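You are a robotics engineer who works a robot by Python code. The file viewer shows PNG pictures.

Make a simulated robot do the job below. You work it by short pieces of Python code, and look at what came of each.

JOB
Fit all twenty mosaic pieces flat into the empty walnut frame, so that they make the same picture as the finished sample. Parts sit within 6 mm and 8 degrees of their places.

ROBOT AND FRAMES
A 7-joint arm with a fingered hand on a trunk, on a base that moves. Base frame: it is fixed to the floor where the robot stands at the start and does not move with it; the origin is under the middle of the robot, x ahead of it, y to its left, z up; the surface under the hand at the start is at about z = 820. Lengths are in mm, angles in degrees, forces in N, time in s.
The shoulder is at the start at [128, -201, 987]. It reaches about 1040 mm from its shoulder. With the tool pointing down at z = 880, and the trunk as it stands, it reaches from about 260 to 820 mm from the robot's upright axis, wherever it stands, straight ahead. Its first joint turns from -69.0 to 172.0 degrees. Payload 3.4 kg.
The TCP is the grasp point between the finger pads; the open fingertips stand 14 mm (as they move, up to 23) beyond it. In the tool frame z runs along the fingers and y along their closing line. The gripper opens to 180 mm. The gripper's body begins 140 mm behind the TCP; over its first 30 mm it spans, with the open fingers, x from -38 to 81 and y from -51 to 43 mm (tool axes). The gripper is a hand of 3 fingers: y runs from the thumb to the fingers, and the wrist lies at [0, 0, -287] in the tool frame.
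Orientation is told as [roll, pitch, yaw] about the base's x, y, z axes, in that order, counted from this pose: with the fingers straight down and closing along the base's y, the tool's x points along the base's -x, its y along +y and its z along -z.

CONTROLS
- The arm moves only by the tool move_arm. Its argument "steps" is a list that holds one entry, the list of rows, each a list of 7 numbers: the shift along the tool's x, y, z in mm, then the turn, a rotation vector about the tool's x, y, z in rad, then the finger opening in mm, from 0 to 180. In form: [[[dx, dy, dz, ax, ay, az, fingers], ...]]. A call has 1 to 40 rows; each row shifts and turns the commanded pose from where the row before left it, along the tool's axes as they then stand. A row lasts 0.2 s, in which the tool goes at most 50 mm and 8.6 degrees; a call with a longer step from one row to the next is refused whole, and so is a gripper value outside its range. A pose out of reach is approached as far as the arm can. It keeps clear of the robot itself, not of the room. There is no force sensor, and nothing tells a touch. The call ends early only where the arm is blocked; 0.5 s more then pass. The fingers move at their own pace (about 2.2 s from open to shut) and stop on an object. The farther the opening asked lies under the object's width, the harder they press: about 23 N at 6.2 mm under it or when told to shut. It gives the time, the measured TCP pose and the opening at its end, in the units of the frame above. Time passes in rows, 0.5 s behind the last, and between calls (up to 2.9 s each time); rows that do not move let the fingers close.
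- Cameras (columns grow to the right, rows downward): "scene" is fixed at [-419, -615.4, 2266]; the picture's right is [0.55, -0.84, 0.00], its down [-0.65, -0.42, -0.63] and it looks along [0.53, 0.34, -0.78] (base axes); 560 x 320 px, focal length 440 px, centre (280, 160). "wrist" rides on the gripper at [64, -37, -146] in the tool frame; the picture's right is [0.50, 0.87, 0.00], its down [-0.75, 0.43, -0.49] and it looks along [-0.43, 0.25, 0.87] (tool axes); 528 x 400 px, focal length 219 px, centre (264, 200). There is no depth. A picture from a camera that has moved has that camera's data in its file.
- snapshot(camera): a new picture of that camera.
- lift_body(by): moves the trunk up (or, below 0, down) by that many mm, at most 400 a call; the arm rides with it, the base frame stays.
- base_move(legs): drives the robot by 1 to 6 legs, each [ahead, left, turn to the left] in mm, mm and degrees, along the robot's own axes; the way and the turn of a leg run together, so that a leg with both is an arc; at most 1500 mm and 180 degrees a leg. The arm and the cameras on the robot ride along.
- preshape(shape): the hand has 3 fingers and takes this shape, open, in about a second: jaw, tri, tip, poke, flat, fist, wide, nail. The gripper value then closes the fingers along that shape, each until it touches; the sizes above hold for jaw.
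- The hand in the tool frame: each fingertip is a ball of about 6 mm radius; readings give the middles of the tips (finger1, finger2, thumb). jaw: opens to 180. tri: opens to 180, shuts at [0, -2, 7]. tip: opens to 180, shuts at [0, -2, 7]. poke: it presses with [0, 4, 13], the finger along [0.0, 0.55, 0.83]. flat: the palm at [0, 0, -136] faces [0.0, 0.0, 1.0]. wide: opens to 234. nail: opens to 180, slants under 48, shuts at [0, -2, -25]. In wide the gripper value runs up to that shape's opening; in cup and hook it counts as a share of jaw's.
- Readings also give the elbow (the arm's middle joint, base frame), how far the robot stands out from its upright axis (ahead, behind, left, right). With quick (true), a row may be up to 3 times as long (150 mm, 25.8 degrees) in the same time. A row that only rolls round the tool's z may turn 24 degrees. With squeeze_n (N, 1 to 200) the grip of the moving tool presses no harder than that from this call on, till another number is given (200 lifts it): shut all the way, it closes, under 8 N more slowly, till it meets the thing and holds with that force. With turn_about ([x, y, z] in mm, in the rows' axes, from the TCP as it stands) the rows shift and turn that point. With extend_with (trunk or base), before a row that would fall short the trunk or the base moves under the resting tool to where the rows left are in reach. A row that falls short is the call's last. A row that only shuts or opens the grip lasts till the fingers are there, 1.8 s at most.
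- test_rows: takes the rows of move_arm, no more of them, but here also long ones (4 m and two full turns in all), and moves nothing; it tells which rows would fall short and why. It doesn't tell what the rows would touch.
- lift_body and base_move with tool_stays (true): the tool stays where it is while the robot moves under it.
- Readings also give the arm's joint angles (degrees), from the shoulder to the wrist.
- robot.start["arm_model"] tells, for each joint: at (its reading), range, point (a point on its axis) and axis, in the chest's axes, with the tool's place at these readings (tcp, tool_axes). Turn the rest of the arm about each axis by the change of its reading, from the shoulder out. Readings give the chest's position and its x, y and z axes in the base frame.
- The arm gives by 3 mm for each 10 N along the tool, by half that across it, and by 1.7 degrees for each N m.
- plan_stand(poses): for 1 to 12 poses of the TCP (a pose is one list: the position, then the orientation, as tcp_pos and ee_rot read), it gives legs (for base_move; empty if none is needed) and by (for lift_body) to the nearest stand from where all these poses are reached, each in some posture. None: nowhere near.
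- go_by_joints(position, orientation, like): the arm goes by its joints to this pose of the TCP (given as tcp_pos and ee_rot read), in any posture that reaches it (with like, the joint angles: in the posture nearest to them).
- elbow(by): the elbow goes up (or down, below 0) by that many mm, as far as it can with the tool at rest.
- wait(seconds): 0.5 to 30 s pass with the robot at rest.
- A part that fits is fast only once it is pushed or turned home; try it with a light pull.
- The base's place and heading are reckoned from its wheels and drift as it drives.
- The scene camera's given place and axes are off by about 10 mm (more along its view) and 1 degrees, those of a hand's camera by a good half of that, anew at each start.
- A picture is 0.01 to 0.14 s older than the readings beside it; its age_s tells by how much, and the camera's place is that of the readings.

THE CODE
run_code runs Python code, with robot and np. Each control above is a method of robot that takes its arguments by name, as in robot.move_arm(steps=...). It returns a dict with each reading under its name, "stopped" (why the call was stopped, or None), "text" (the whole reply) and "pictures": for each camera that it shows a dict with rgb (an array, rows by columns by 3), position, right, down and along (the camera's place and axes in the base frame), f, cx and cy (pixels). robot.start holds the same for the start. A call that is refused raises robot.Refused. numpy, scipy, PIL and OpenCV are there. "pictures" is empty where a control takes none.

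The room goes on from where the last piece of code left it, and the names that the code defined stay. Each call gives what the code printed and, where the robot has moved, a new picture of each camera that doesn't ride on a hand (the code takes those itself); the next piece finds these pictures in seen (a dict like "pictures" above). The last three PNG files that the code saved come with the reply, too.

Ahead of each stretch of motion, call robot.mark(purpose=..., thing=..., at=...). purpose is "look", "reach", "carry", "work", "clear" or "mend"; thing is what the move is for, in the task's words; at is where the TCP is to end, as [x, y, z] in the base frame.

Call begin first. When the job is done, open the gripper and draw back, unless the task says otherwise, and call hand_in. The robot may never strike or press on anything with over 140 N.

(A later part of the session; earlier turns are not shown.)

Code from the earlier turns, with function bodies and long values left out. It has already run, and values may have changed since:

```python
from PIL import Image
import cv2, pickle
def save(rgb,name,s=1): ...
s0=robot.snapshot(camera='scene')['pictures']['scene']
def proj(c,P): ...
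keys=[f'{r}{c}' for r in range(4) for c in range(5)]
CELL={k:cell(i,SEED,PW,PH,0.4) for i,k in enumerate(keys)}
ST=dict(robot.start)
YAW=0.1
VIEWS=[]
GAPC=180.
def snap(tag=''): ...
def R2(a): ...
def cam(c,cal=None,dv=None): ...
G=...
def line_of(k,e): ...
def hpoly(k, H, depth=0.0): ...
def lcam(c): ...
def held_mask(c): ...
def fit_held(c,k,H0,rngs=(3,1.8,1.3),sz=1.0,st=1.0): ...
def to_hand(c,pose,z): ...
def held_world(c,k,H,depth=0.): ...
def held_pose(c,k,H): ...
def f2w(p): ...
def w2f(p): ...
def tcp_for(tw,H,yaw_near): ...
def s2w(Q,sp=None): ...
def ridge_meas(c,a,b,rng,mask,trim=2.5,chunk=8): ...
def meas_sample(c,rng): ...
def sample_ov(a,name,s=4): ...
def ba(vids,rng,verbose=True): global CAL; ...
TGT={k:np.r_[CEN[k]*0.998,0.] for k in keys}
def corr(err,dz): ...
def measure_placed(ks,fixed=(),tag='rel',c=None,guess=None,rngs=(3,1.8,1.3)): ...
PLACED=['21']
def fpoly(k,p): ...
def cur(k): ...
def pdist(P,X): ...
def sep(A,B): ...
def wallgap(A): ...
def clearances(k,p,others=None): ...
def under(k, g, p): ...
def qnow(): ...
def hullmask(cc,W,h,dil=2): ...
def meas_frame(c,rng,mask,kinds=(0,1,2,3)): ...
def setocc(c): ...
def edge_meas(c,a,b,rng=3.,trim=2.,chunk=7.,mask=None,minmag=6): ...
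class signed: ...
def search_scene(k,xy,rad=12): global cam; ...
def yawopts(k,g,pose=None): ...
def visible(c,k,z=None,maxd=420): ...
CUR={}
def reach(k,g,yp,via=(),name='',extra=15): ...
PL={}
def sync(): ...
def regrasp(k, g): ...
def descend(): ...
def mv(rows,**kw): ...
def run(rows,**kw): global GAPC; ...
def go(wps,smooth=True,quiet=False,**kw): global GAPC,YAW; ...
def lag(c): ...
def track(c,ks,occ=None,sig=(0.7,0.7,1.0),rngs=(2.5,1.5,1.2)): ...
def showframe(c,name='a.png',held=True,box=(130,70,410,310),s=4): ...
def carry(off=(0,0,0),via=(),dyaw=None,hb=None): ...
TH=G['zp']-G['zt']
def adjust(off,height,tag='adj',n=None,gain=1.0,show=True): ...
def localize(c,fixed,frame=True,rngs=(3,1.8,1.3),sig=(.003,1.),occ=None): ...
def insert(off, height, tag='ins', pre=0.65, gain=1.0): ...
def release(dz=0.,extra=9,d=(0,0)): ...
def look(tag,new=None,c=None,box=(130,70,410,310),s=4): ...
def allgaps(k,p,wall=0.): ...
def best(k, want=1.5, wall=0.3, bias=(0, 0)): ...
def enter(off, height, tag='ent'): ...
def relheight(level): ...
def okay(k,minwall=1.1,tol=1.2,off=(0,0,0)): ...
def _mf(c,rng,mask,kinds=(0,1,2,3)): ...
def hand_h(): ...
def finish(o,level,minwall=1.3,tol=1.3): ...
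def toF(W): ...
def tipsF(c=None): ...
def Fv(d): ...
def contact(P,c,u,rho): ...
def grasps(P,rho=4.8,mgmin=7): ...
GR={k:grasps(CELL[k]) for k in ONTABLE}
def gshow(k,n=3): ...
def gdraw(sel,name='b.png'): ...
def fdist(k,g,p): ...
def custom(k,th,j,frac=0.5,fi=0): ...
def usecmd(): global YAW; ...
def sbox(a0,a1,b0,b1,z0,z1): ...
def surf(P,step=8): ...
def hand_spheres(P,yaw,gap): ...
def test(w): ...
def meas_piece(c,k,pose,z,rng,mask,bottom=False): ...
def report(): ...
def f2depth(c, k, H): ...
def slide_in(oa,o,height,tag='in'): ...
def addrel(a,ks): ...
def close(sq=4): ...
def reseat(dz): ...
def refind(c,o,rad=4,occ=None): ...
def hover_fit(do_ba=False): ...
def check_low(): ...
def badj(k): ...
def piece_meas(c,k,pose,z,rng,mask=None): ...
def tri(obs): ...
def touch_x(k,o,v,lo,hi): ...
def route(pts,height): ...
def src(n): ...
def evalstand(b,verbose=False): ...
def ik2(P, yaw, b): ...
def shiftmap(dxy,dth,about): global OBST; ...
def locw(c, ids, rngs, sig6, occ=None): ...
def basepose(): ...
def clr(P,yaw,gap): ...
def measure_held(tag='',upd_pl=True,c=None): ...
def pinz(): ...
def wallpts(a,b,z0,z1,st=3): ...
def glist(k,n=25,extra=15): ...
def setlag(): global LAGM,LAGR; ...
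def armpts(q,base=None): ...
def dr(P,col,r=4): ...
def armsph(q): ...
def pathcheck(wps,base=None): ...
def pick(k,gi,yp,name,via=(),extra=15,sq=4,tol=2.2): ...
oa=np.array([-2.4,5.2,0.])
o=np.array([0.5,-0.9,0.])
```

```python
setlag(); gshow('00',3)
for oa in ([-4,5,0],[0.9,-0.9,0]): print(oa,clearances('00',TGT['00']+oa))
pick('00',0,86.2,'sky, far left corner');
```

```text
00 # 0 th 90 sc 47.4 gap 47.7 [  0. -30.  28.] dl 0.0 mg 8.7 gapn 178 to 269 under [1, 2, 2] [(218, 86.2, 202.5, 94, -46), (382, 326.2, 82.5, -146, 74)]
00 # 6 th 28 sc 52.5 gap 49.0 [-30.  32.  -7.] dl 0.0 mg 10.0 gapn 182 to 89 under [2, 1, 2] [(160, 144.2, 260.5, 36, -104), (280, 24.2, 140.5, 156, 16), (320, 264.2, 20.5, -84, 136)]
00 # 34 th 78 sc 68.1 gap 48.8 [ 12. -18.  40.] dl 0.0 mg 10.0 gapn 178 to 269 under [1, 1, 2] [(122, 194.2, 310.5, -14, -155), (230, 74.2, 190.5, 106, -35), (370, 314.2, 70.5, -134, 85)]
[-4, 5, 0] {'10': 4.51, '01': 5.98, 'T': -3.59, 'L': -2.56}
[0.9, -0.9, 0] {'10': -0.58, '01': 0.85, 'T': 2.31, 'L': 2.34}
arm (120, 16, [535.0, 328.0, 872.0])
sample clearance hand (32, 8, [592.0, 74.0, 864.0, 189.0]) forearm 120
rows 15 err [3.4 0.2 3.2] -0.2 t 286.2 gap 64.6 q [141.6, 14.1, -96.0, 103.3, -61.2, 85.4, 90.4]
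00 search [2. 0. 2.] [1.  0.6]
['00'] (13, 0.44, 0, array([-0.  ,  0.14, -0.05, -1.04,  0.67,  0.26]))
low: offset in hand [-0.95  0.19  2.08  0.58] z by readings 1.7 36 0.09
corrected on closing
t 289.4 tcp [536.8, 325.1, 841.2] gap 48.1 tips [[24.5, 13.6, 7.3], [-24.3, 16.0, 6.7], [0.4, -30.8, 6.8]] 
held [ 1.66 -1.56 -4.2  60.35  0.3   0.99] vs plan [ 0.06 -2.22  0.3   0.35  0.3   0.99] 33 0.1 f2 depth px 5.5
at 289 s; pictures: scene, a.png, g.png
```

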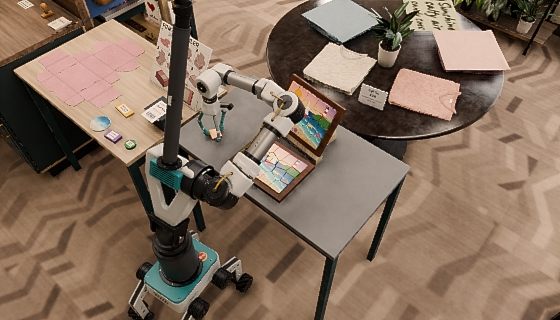

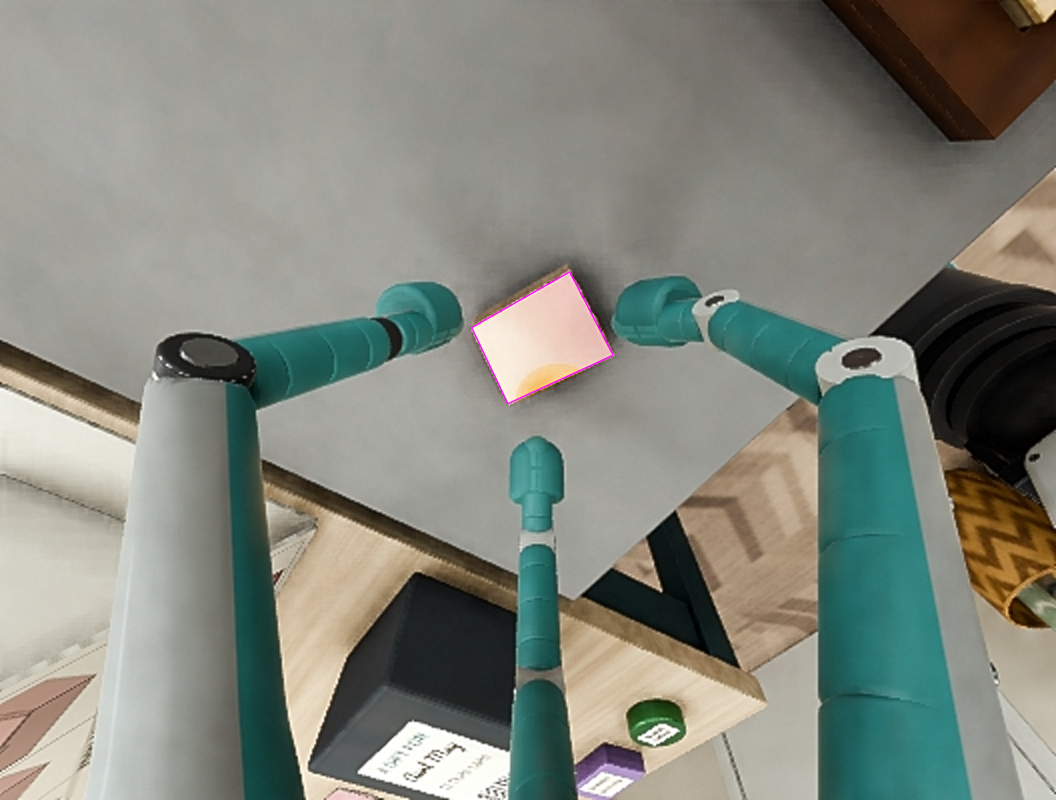

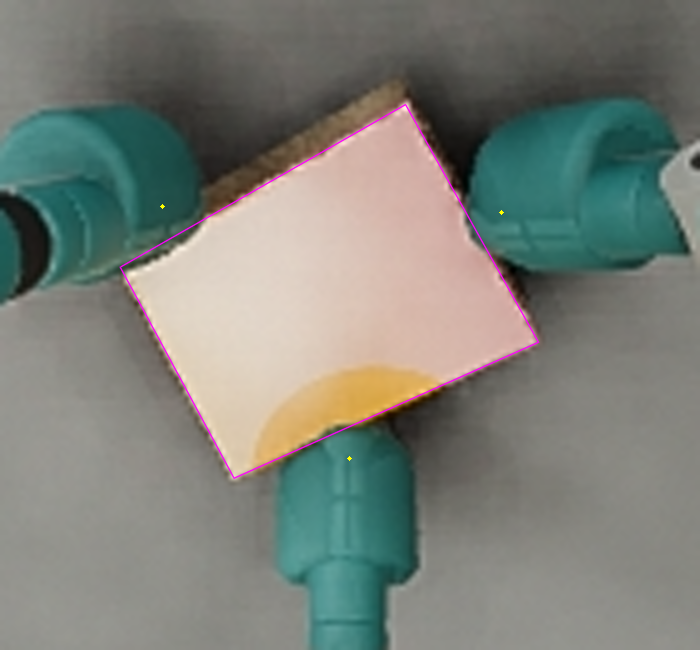

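```python
pinz(); oa=np.array([-3.5,5,0.])
c=carry(oa,dyaw=202.5,hb=TH+4.5)
```

```text
Hz -4.71
arm (119, 16, [532.0, 326.0, 847.0])
sample clearance hand (43, 8, [606.0, 123.0, 871.0, 202.0]) forearm 119
rows 19 err [ 2.5 -2.3  2.3] -0.1 t 293.7 gap 47.4 q [126.2, 43.5, -81.7, 108.9, -73.9, 103.7, -44.1]
over loc (157, 0.49, 0, array([-0.05,  0.13,  0.15, -0.89, -0.22, -0.8 ])) lag [ 1.29 -1.23  1.21] [ 0.08 -0.08  0.14] 
  H [ 1.61 -2.09 -5.07 59.7  -0.16  1.23] dH [-0.3 -0.7 -0.4 -0.7] 35 0.14 
  off nominal [-3.04  6.35 -0.52] height 19.0 clear {'01': 4.66, 'T': -5.14, 'L': -1.8} 
  nbr change {'10': ([-0.2, -0.1, 0.1], 13), '11': ([0.2, -0.3, 0.4], 11), '01': ([-0.1, 0.2, 0.1], 10)}
at 294 s; pictures: scene, a.png
```

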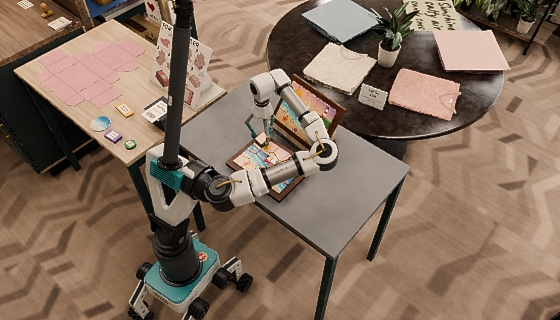

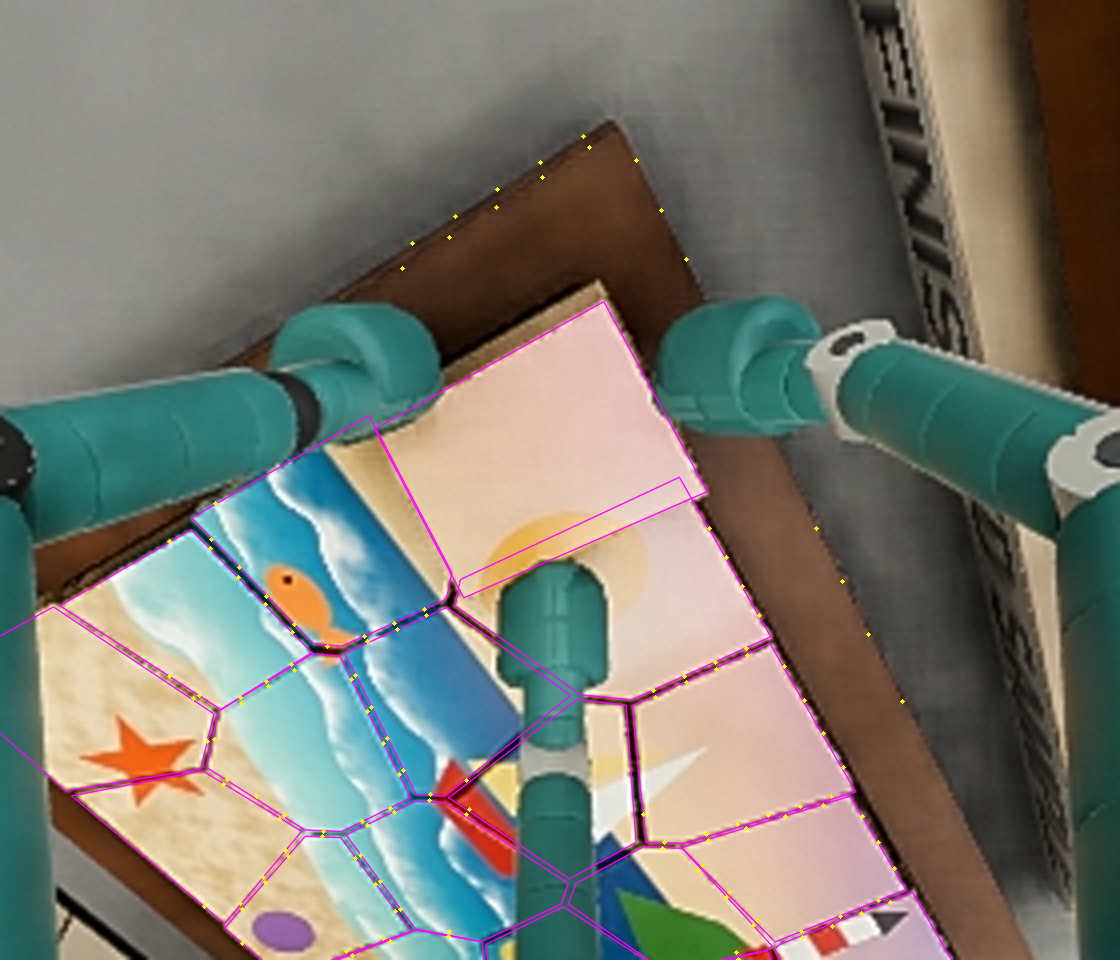

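```python
oa=np.array([-3,5.5,0.]); o=np.array([1.0,-0.9,0.])
c=slide_in(oa,o,relheight(2)+0.6)
print(hand_h()-G['zq'])
finish(o,2,minwall=1.9,tol=1.3)
```

```text
t 295.1 tcp [601.0, 121.3, 864.8] gap 47.4 tips [[23.2, 13.4, 7.2], [-24.1, 14.1, 6.9], [0.4, -30.8, 6.8]] 
in loc (165, 0.4, 0, array([-0.07,  0.15,  0.09,  0.02,  0.71, -1.4 ])) lag [2.3  0.54 0.4 ] [ 0.12 -0.09  0.07] 
  H [ 1.65 -2.03 -5.14 60.27 -0.09  2.03] dH [ 0.2  0.1 -0.4  0.6] 34 0.18 
  off nominal [-0.8  -0.04  0.51] height 10.3 clear {'10': 0.27, '01': 2.31, 'T': 1.26, 'L': 0.41} 
  nbr change {'10': ([0.0, -0.1, 0.4], 12), '11': ([-0.0, 0.1, -0.5], 10), '01': ([0.0, 0.0, -0.0], 10)}
  cmd [-7.7  -3.04 -7.86] got [-6.69 -1.34 -8.65]
15.397184674449818
tcp over support 15.4
not released
at 295 s; pictures: scene, a.png
```

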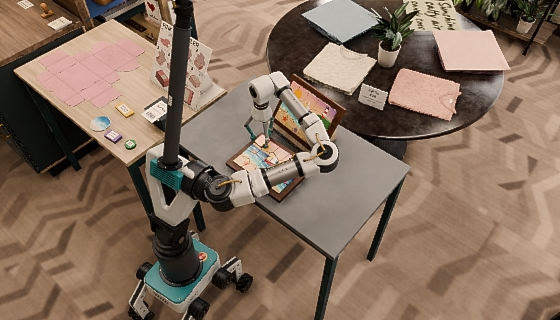

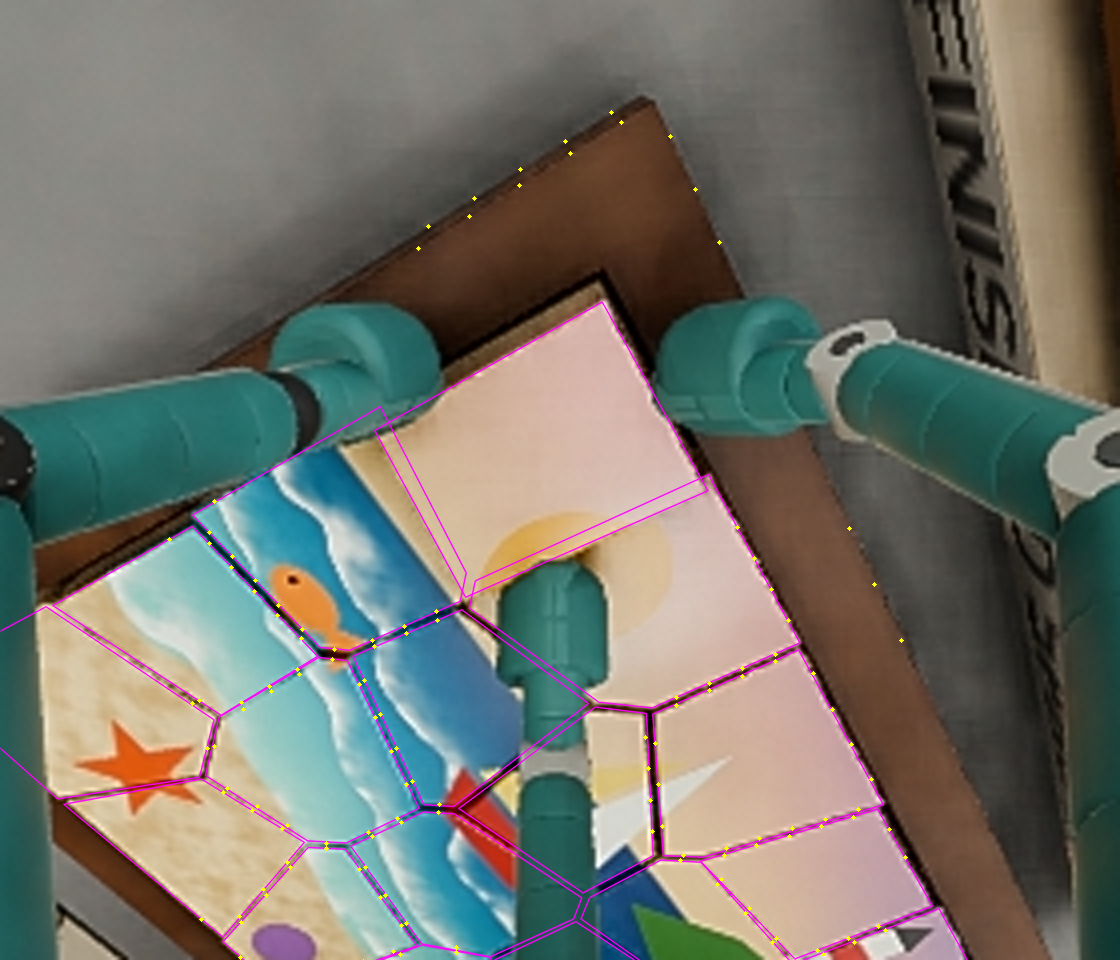

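```python
o=np.array([1.1,-0.9,0.])
c=adjust(o,CUR['hb']+0.2)
finish(o,2,minwall=1.8,tol=1.3)
```

```text
t 295.6 tcp [599.4, 118.5, 865.2] gap 47.4 tips [[23.2, 13.4, 7.2], [-24.1, 14.1, 6.9], [0.4, -30.8, 6.8]] 
adj loc (161, 0.45, 0, array([-0.08,  0.15,  0.1 , -0.66,  0.64, -0.74])) lag [2.09 1.11 0.7 ] [ 0.12 -0.02  0.14] 
  H [ 1.61 -2.02 -5.13 60.3  -0.24  1.82] dH [ 0.1  0.1 -0.4  0. ] 34 0.21 
  off nominal [ 0.55 -1.18  0.1 ] height 10.8 clear {'10': -0.18, '01': 0.9, 'T': 2.55, 'L': 1.95} 
  nbr change {'10': ([-0.0, -0.4, -0.2], 12), '11': ([-0.0, -0.0, -0.4], 10), '01': ([-0.1, 0.1, -0.2], 10)}
  cmd [-1.11 -1.79  0.2 ] got [-1.32 -1.22  0.52]
tcp over support 15.9
t 296.7 tcp [599.3, 118.6, 865.4] gap 56.1 tips [[29.7, 17.0, 7.1], [-29.4, 17.0, 8.7], [0.3, -35.0, 6.5]] 
rel00 loc (180, 0.44, 0, array([-0.08,  0.18,  0.07, -0.57,  0.55, -0.89])) lag [2.06 1.2  0.78] [0.13 0.04 0.07]
  flat check: top -1.59 tilt [ 1.7 -0.7] 34 0.06
   21 off [ 0.55 -0.27 -0.92] change [ 0.7 -0.  -0.5] (19, 7) 0.38 NOT USED
   30 off [-0.52  0.06 -1.07] change [-0.6  0.3  0.2] (7, 3) 0.18 NOT USED
   31 off [-0.19 -0.25  0.33] change [-0.2  0.  -0.5] (12, 4) 0.16 NOT USED
   14 off [ 1.22 -0.86  1.07] change [ 0.6 -0.4  0.7] (11, 4) 0.17 NOT USED
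   10 off [-1.41 -0.39 -0.03] change [-0.1 -1.  -0.1] (18, 6) 0.29 
   04 off [1.45 0.45 0.31] change [0.6 0.2 0.1] (7, 2) 0.21 NOT USED
   22 off [ 0.25 -0.76  0.09] change [0.  0.1 0.6] (8, 4) 0.09 NOT USED
   13 off [-0.18 -1.51  0.16] change [-1.3 -0.8  1.3] (9, 4) 0.09 NOT USED
   12 off [-0.3  -0.46 -0.07] change [-0.1 -0.2  1.1] (5, 1) 0.04 NOT USED
   01 off [1.15 1.07 0.3 ] change [0.9 0.  0.4] (20, 4) 0.27 
   00 off [ 0.84 -1.82  0.32] change [ 0. -0.  0.] (24, 4) 0.14 
  clear {'10': 0.17, '01': 1.59, 'T': 3.11, 'L': 2.13}
drop shift [ 0.28 -0.64  0.22] in hand [ 0.7  -0.07]
at 297 s; pictures: scene, a.png
```

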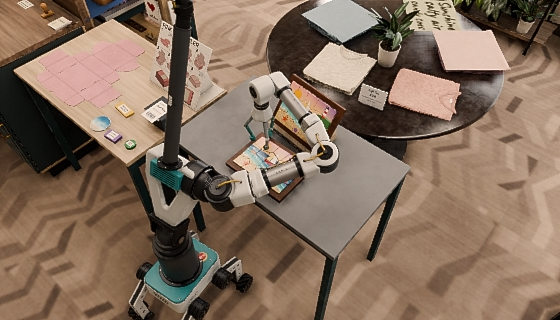

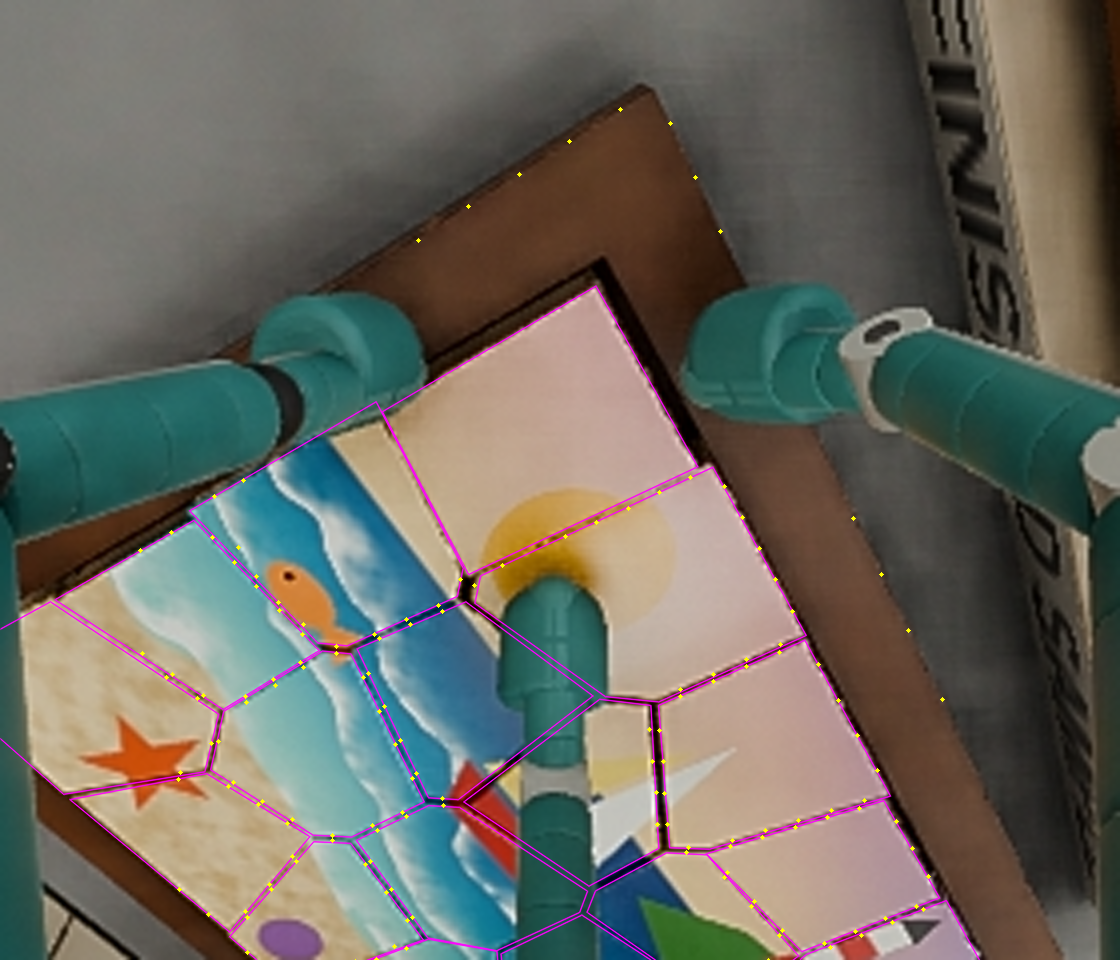

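```python
setlag(); usecmd(); P=np.array(ST['tcp_pos'])
end=(535.,45.,965.)
w=[(P[0],P[1],P[2]+14,YAW,GAPC,14),(P[0]-12,P[1]-14,915,YAW,85,30),(*end,YAW,125,35)]
t=test(w); print(t)
if 'every row' in t:
    robot.mark(purpose='clear',thing='finished mosaic',at=list(end)); go(w)
    c=snap('final'); save(np.array(Image.fromarray(c['rgb']).resize((1320,1000),Image.BICUBIC)),'a.png')
```

```text
arm (136, 16, [599.0, 120.0, 864.0])
sample clearance hand (38, 8, [599.0, 120.0, 864.0, 202.0]) forearm 136
every row is in reach
fingertips at the last pose, as now bent (base frame): [[570.0, 39.0, 958.0], [514.0, 17.0, 957.0], [522.0, 76.0, 958.0]]
rows 7 err [-1.1 -1.9  0.3] -0.1 t 298.8 gap 124.2 q [140.4, 55.7, -81.9, 114.1, -60.6, 111.2, -47.0]
at 299 s; pictures: scene, a.png
```

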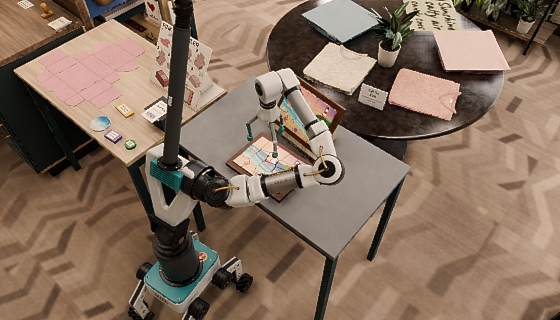

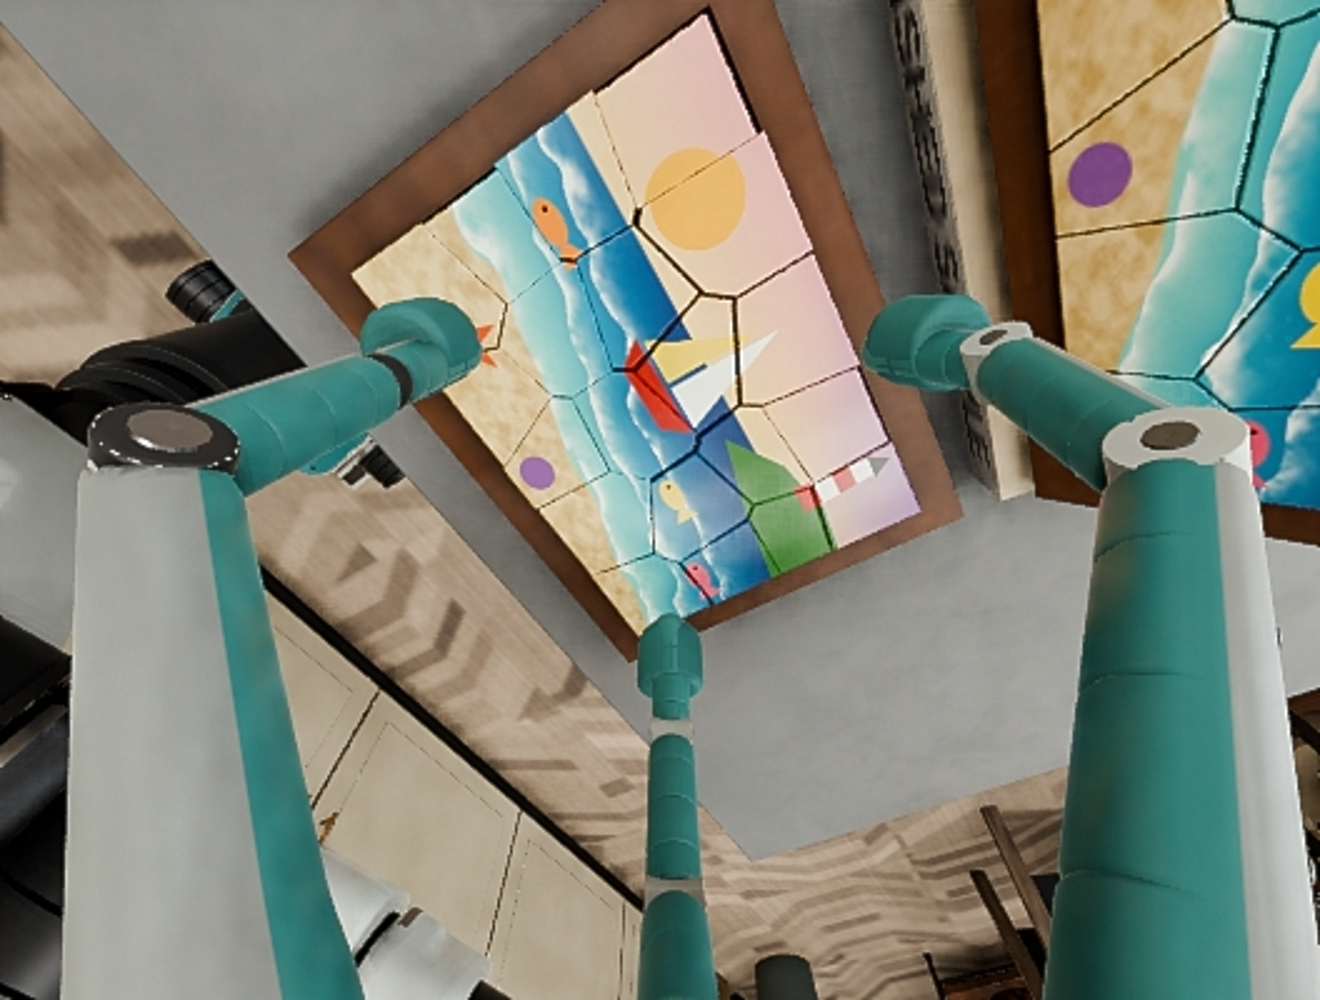

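```python
c=VIEWS[-1]; c['dv']=np.zeros(6); setocc(c); pl=[o+'p' for o in PLACED]
print(localize(c,pl,rngs=(3,1.8,1.3)))
T=track(c,PLACED,sig=(1.5,1.5,2))
for k in sorted(PLACED):
    print(k,'kept',(PL[k]-TGT[k]).round(1),'now',((T[k][0]-TGT[k]).round(1),T[k][1:3]) if k in T else None)
def rect(cv,z,s=3.6):
    us=(np.arange(int(310*s))+.5)/s-155; vs=122-(np.arange(int(244*s))+.5)/s; Uu,Vv=np.meshgrid(us,vs); Wd=np.stack([Uu,Vv],-1)@R2(G['F'][2]).T+G['F'][:2]
    uv=proj(cam(cv),np.concatenate([Wd,np.full(Uu.shape+(1,),z)],-1))-0.5
    return cv2.remap(np.asarray(cv['rgb']).astype(np.uint8),uv[...,0].astype(np.float32),uv[...,1].astype(np.float32),cv2.INTER_CUBIC)
im=rect(c,G['zq']); 
for k in keys: cv2.polylines(im,[np.array([[(p[0]+155)*3.6,(122-p[1])*3.6] for p in CELL[k]]).astype(np.int32)],True,(255,0,255),1)
Image.fromarray(im).save('a.png')
s0rgb=s0['rgb'] if isinstance(s0,dict) else s0
A_=np.array(Image.fromarray(np.asarray(robot.start['pictures']['scene']['rgb']).astype(np.uint8)).crop((0,0,540,220)).resize((1350,550),Image.BICUBIC)) if 'pictures' in robot.start else None
B_=np.array(Image.fromarray(np.asarray(seen['scene']['rgb']).astype(np.uint8)).crop((0,0,540,220)).resize((1350,550),Image.BICUBIC))
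Image.fromarray(np.vstack([A_,B_])).save('b.png')
```

```text
(297, 0.49, 0, array([-0.07,  0.26,  0.07, -1.38,  0.99, -0.87]))
00 kept [ 0.8 -1.8  0.3] now (array([ 1.2, -1.9,  0.1]), (27, 4))
01 kept [1.2 1.1 0.3] now (array([1.2, 0.9, 0.3]), (27, 6))
02 kept [0.8 0.5 0.1] now (array([1.1, 0.4, 0.1]), (18, 5))
03 kept [ 0.3 -1.3  0.6] now (array([ 0.5, -0.8,  0.1]), (15, 4))
04 kept [0.9 0.3 0.2] now (array([1.2, 0.2, 0.2]), (13, 3))
10 kept [-1.4 -0.4 -0. ] now (array([-1.1, -0.3, -0.2]), (22, 5))
11 kept [-0.8  0.3 -0.8] now (array([-0.7, -0.2,  0.8]), (19, 4))
12 kept [-0.2 -0.3 -1.2] now (array([ 0. , -0.2,  0.4]), (18, 5))
13 kept [ 1.1 -0.7 -1.1] now (array([ 0.2, -1.2, -0.4]), (15, 5))
14 kept [ 0.6 -0.5  0.3] now (array([ 1. , -0.6,  0.3]), (12, 4))
20 kept [ 0.7  0.1 -0.4] now (array([ 1.2, -0.2, -0.5]), (20, 4))
21 kept [-0.2 -0.2 -0.4] now (array([ 0.1, -0.1,  0.1]), (18, 6))
22 kept [ 0.2 -0.8 -0.5] now (array([-0.6, -0.7, -0.3]), (16, 5))
23 kept [ 0.6 -0.6  0.7] now (array([ 0.9, -0.4,  1. ]), (15, 5))
24 kept [0.7 0.3 0.4] now (array([1.4, 1.1, 0.6]), (10, 3))
30 kept [ 0.1 -0.3 -1.3] now (array([-0.3, -0. , -1.2]), (11, 3))
31 kept [ 0.1 -0.3  0.8] now (array([-0.2,  0. ,  0.3]), (11, 3))
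32 kept [ 0.5 -1.2 -0.1] now (array([ 0.6, -1.3,  0.1]), (15, 5))
33 kept [-0.1  0.1  0.5] now (array([ 0.1, -0. ,  0.6]), (16, 5))
34 kept [ 0.  -0.6 -0.7] now None
at 299 s; pictures: a.png, b.png
```

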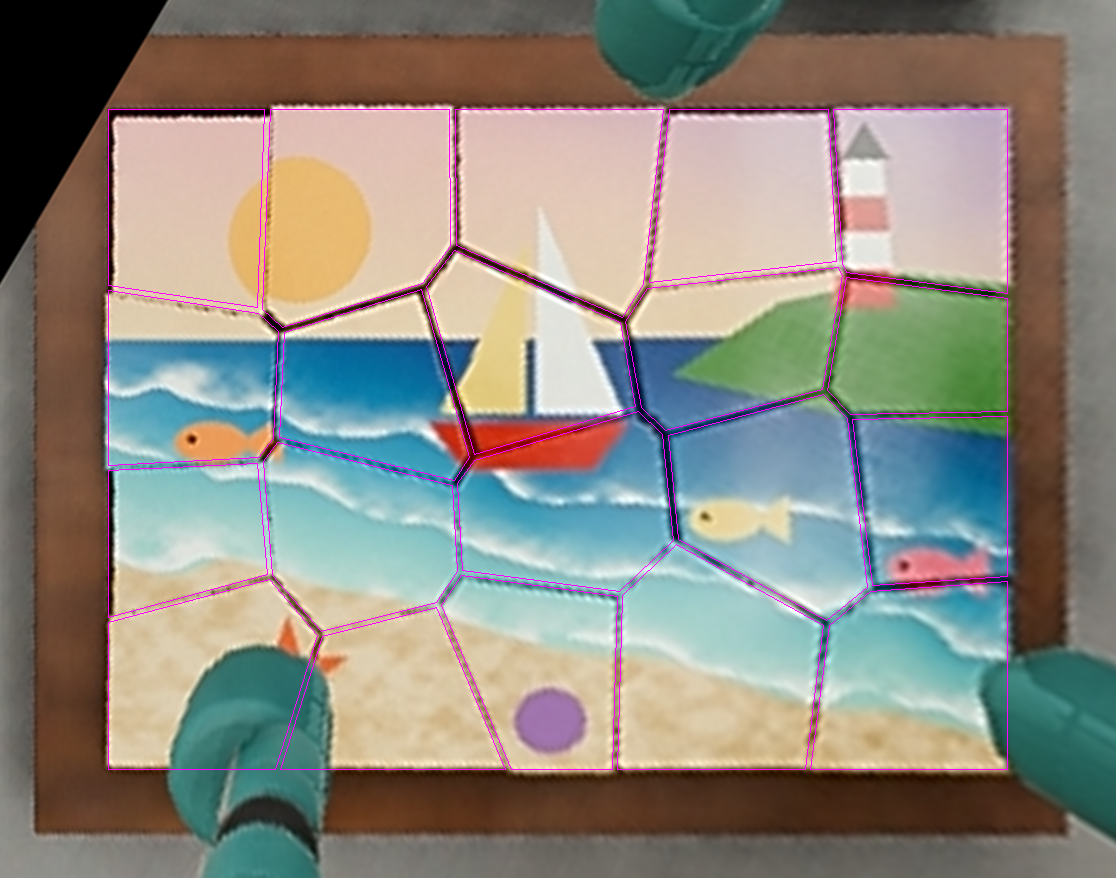

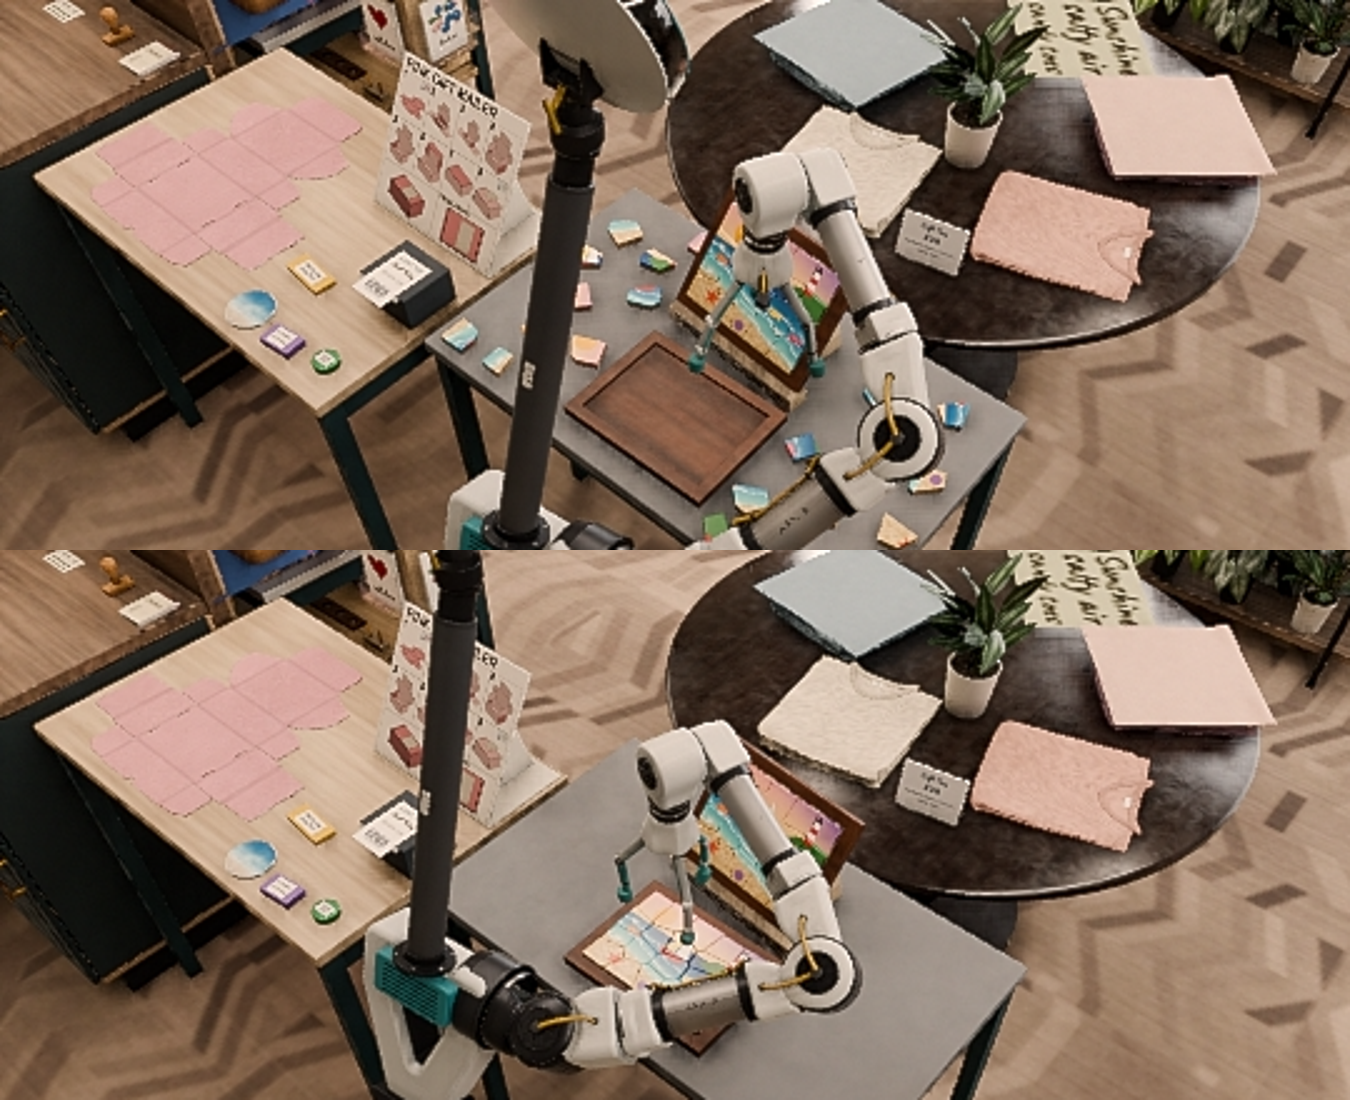

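Request:
hand_in()

```text
Handed in.
```

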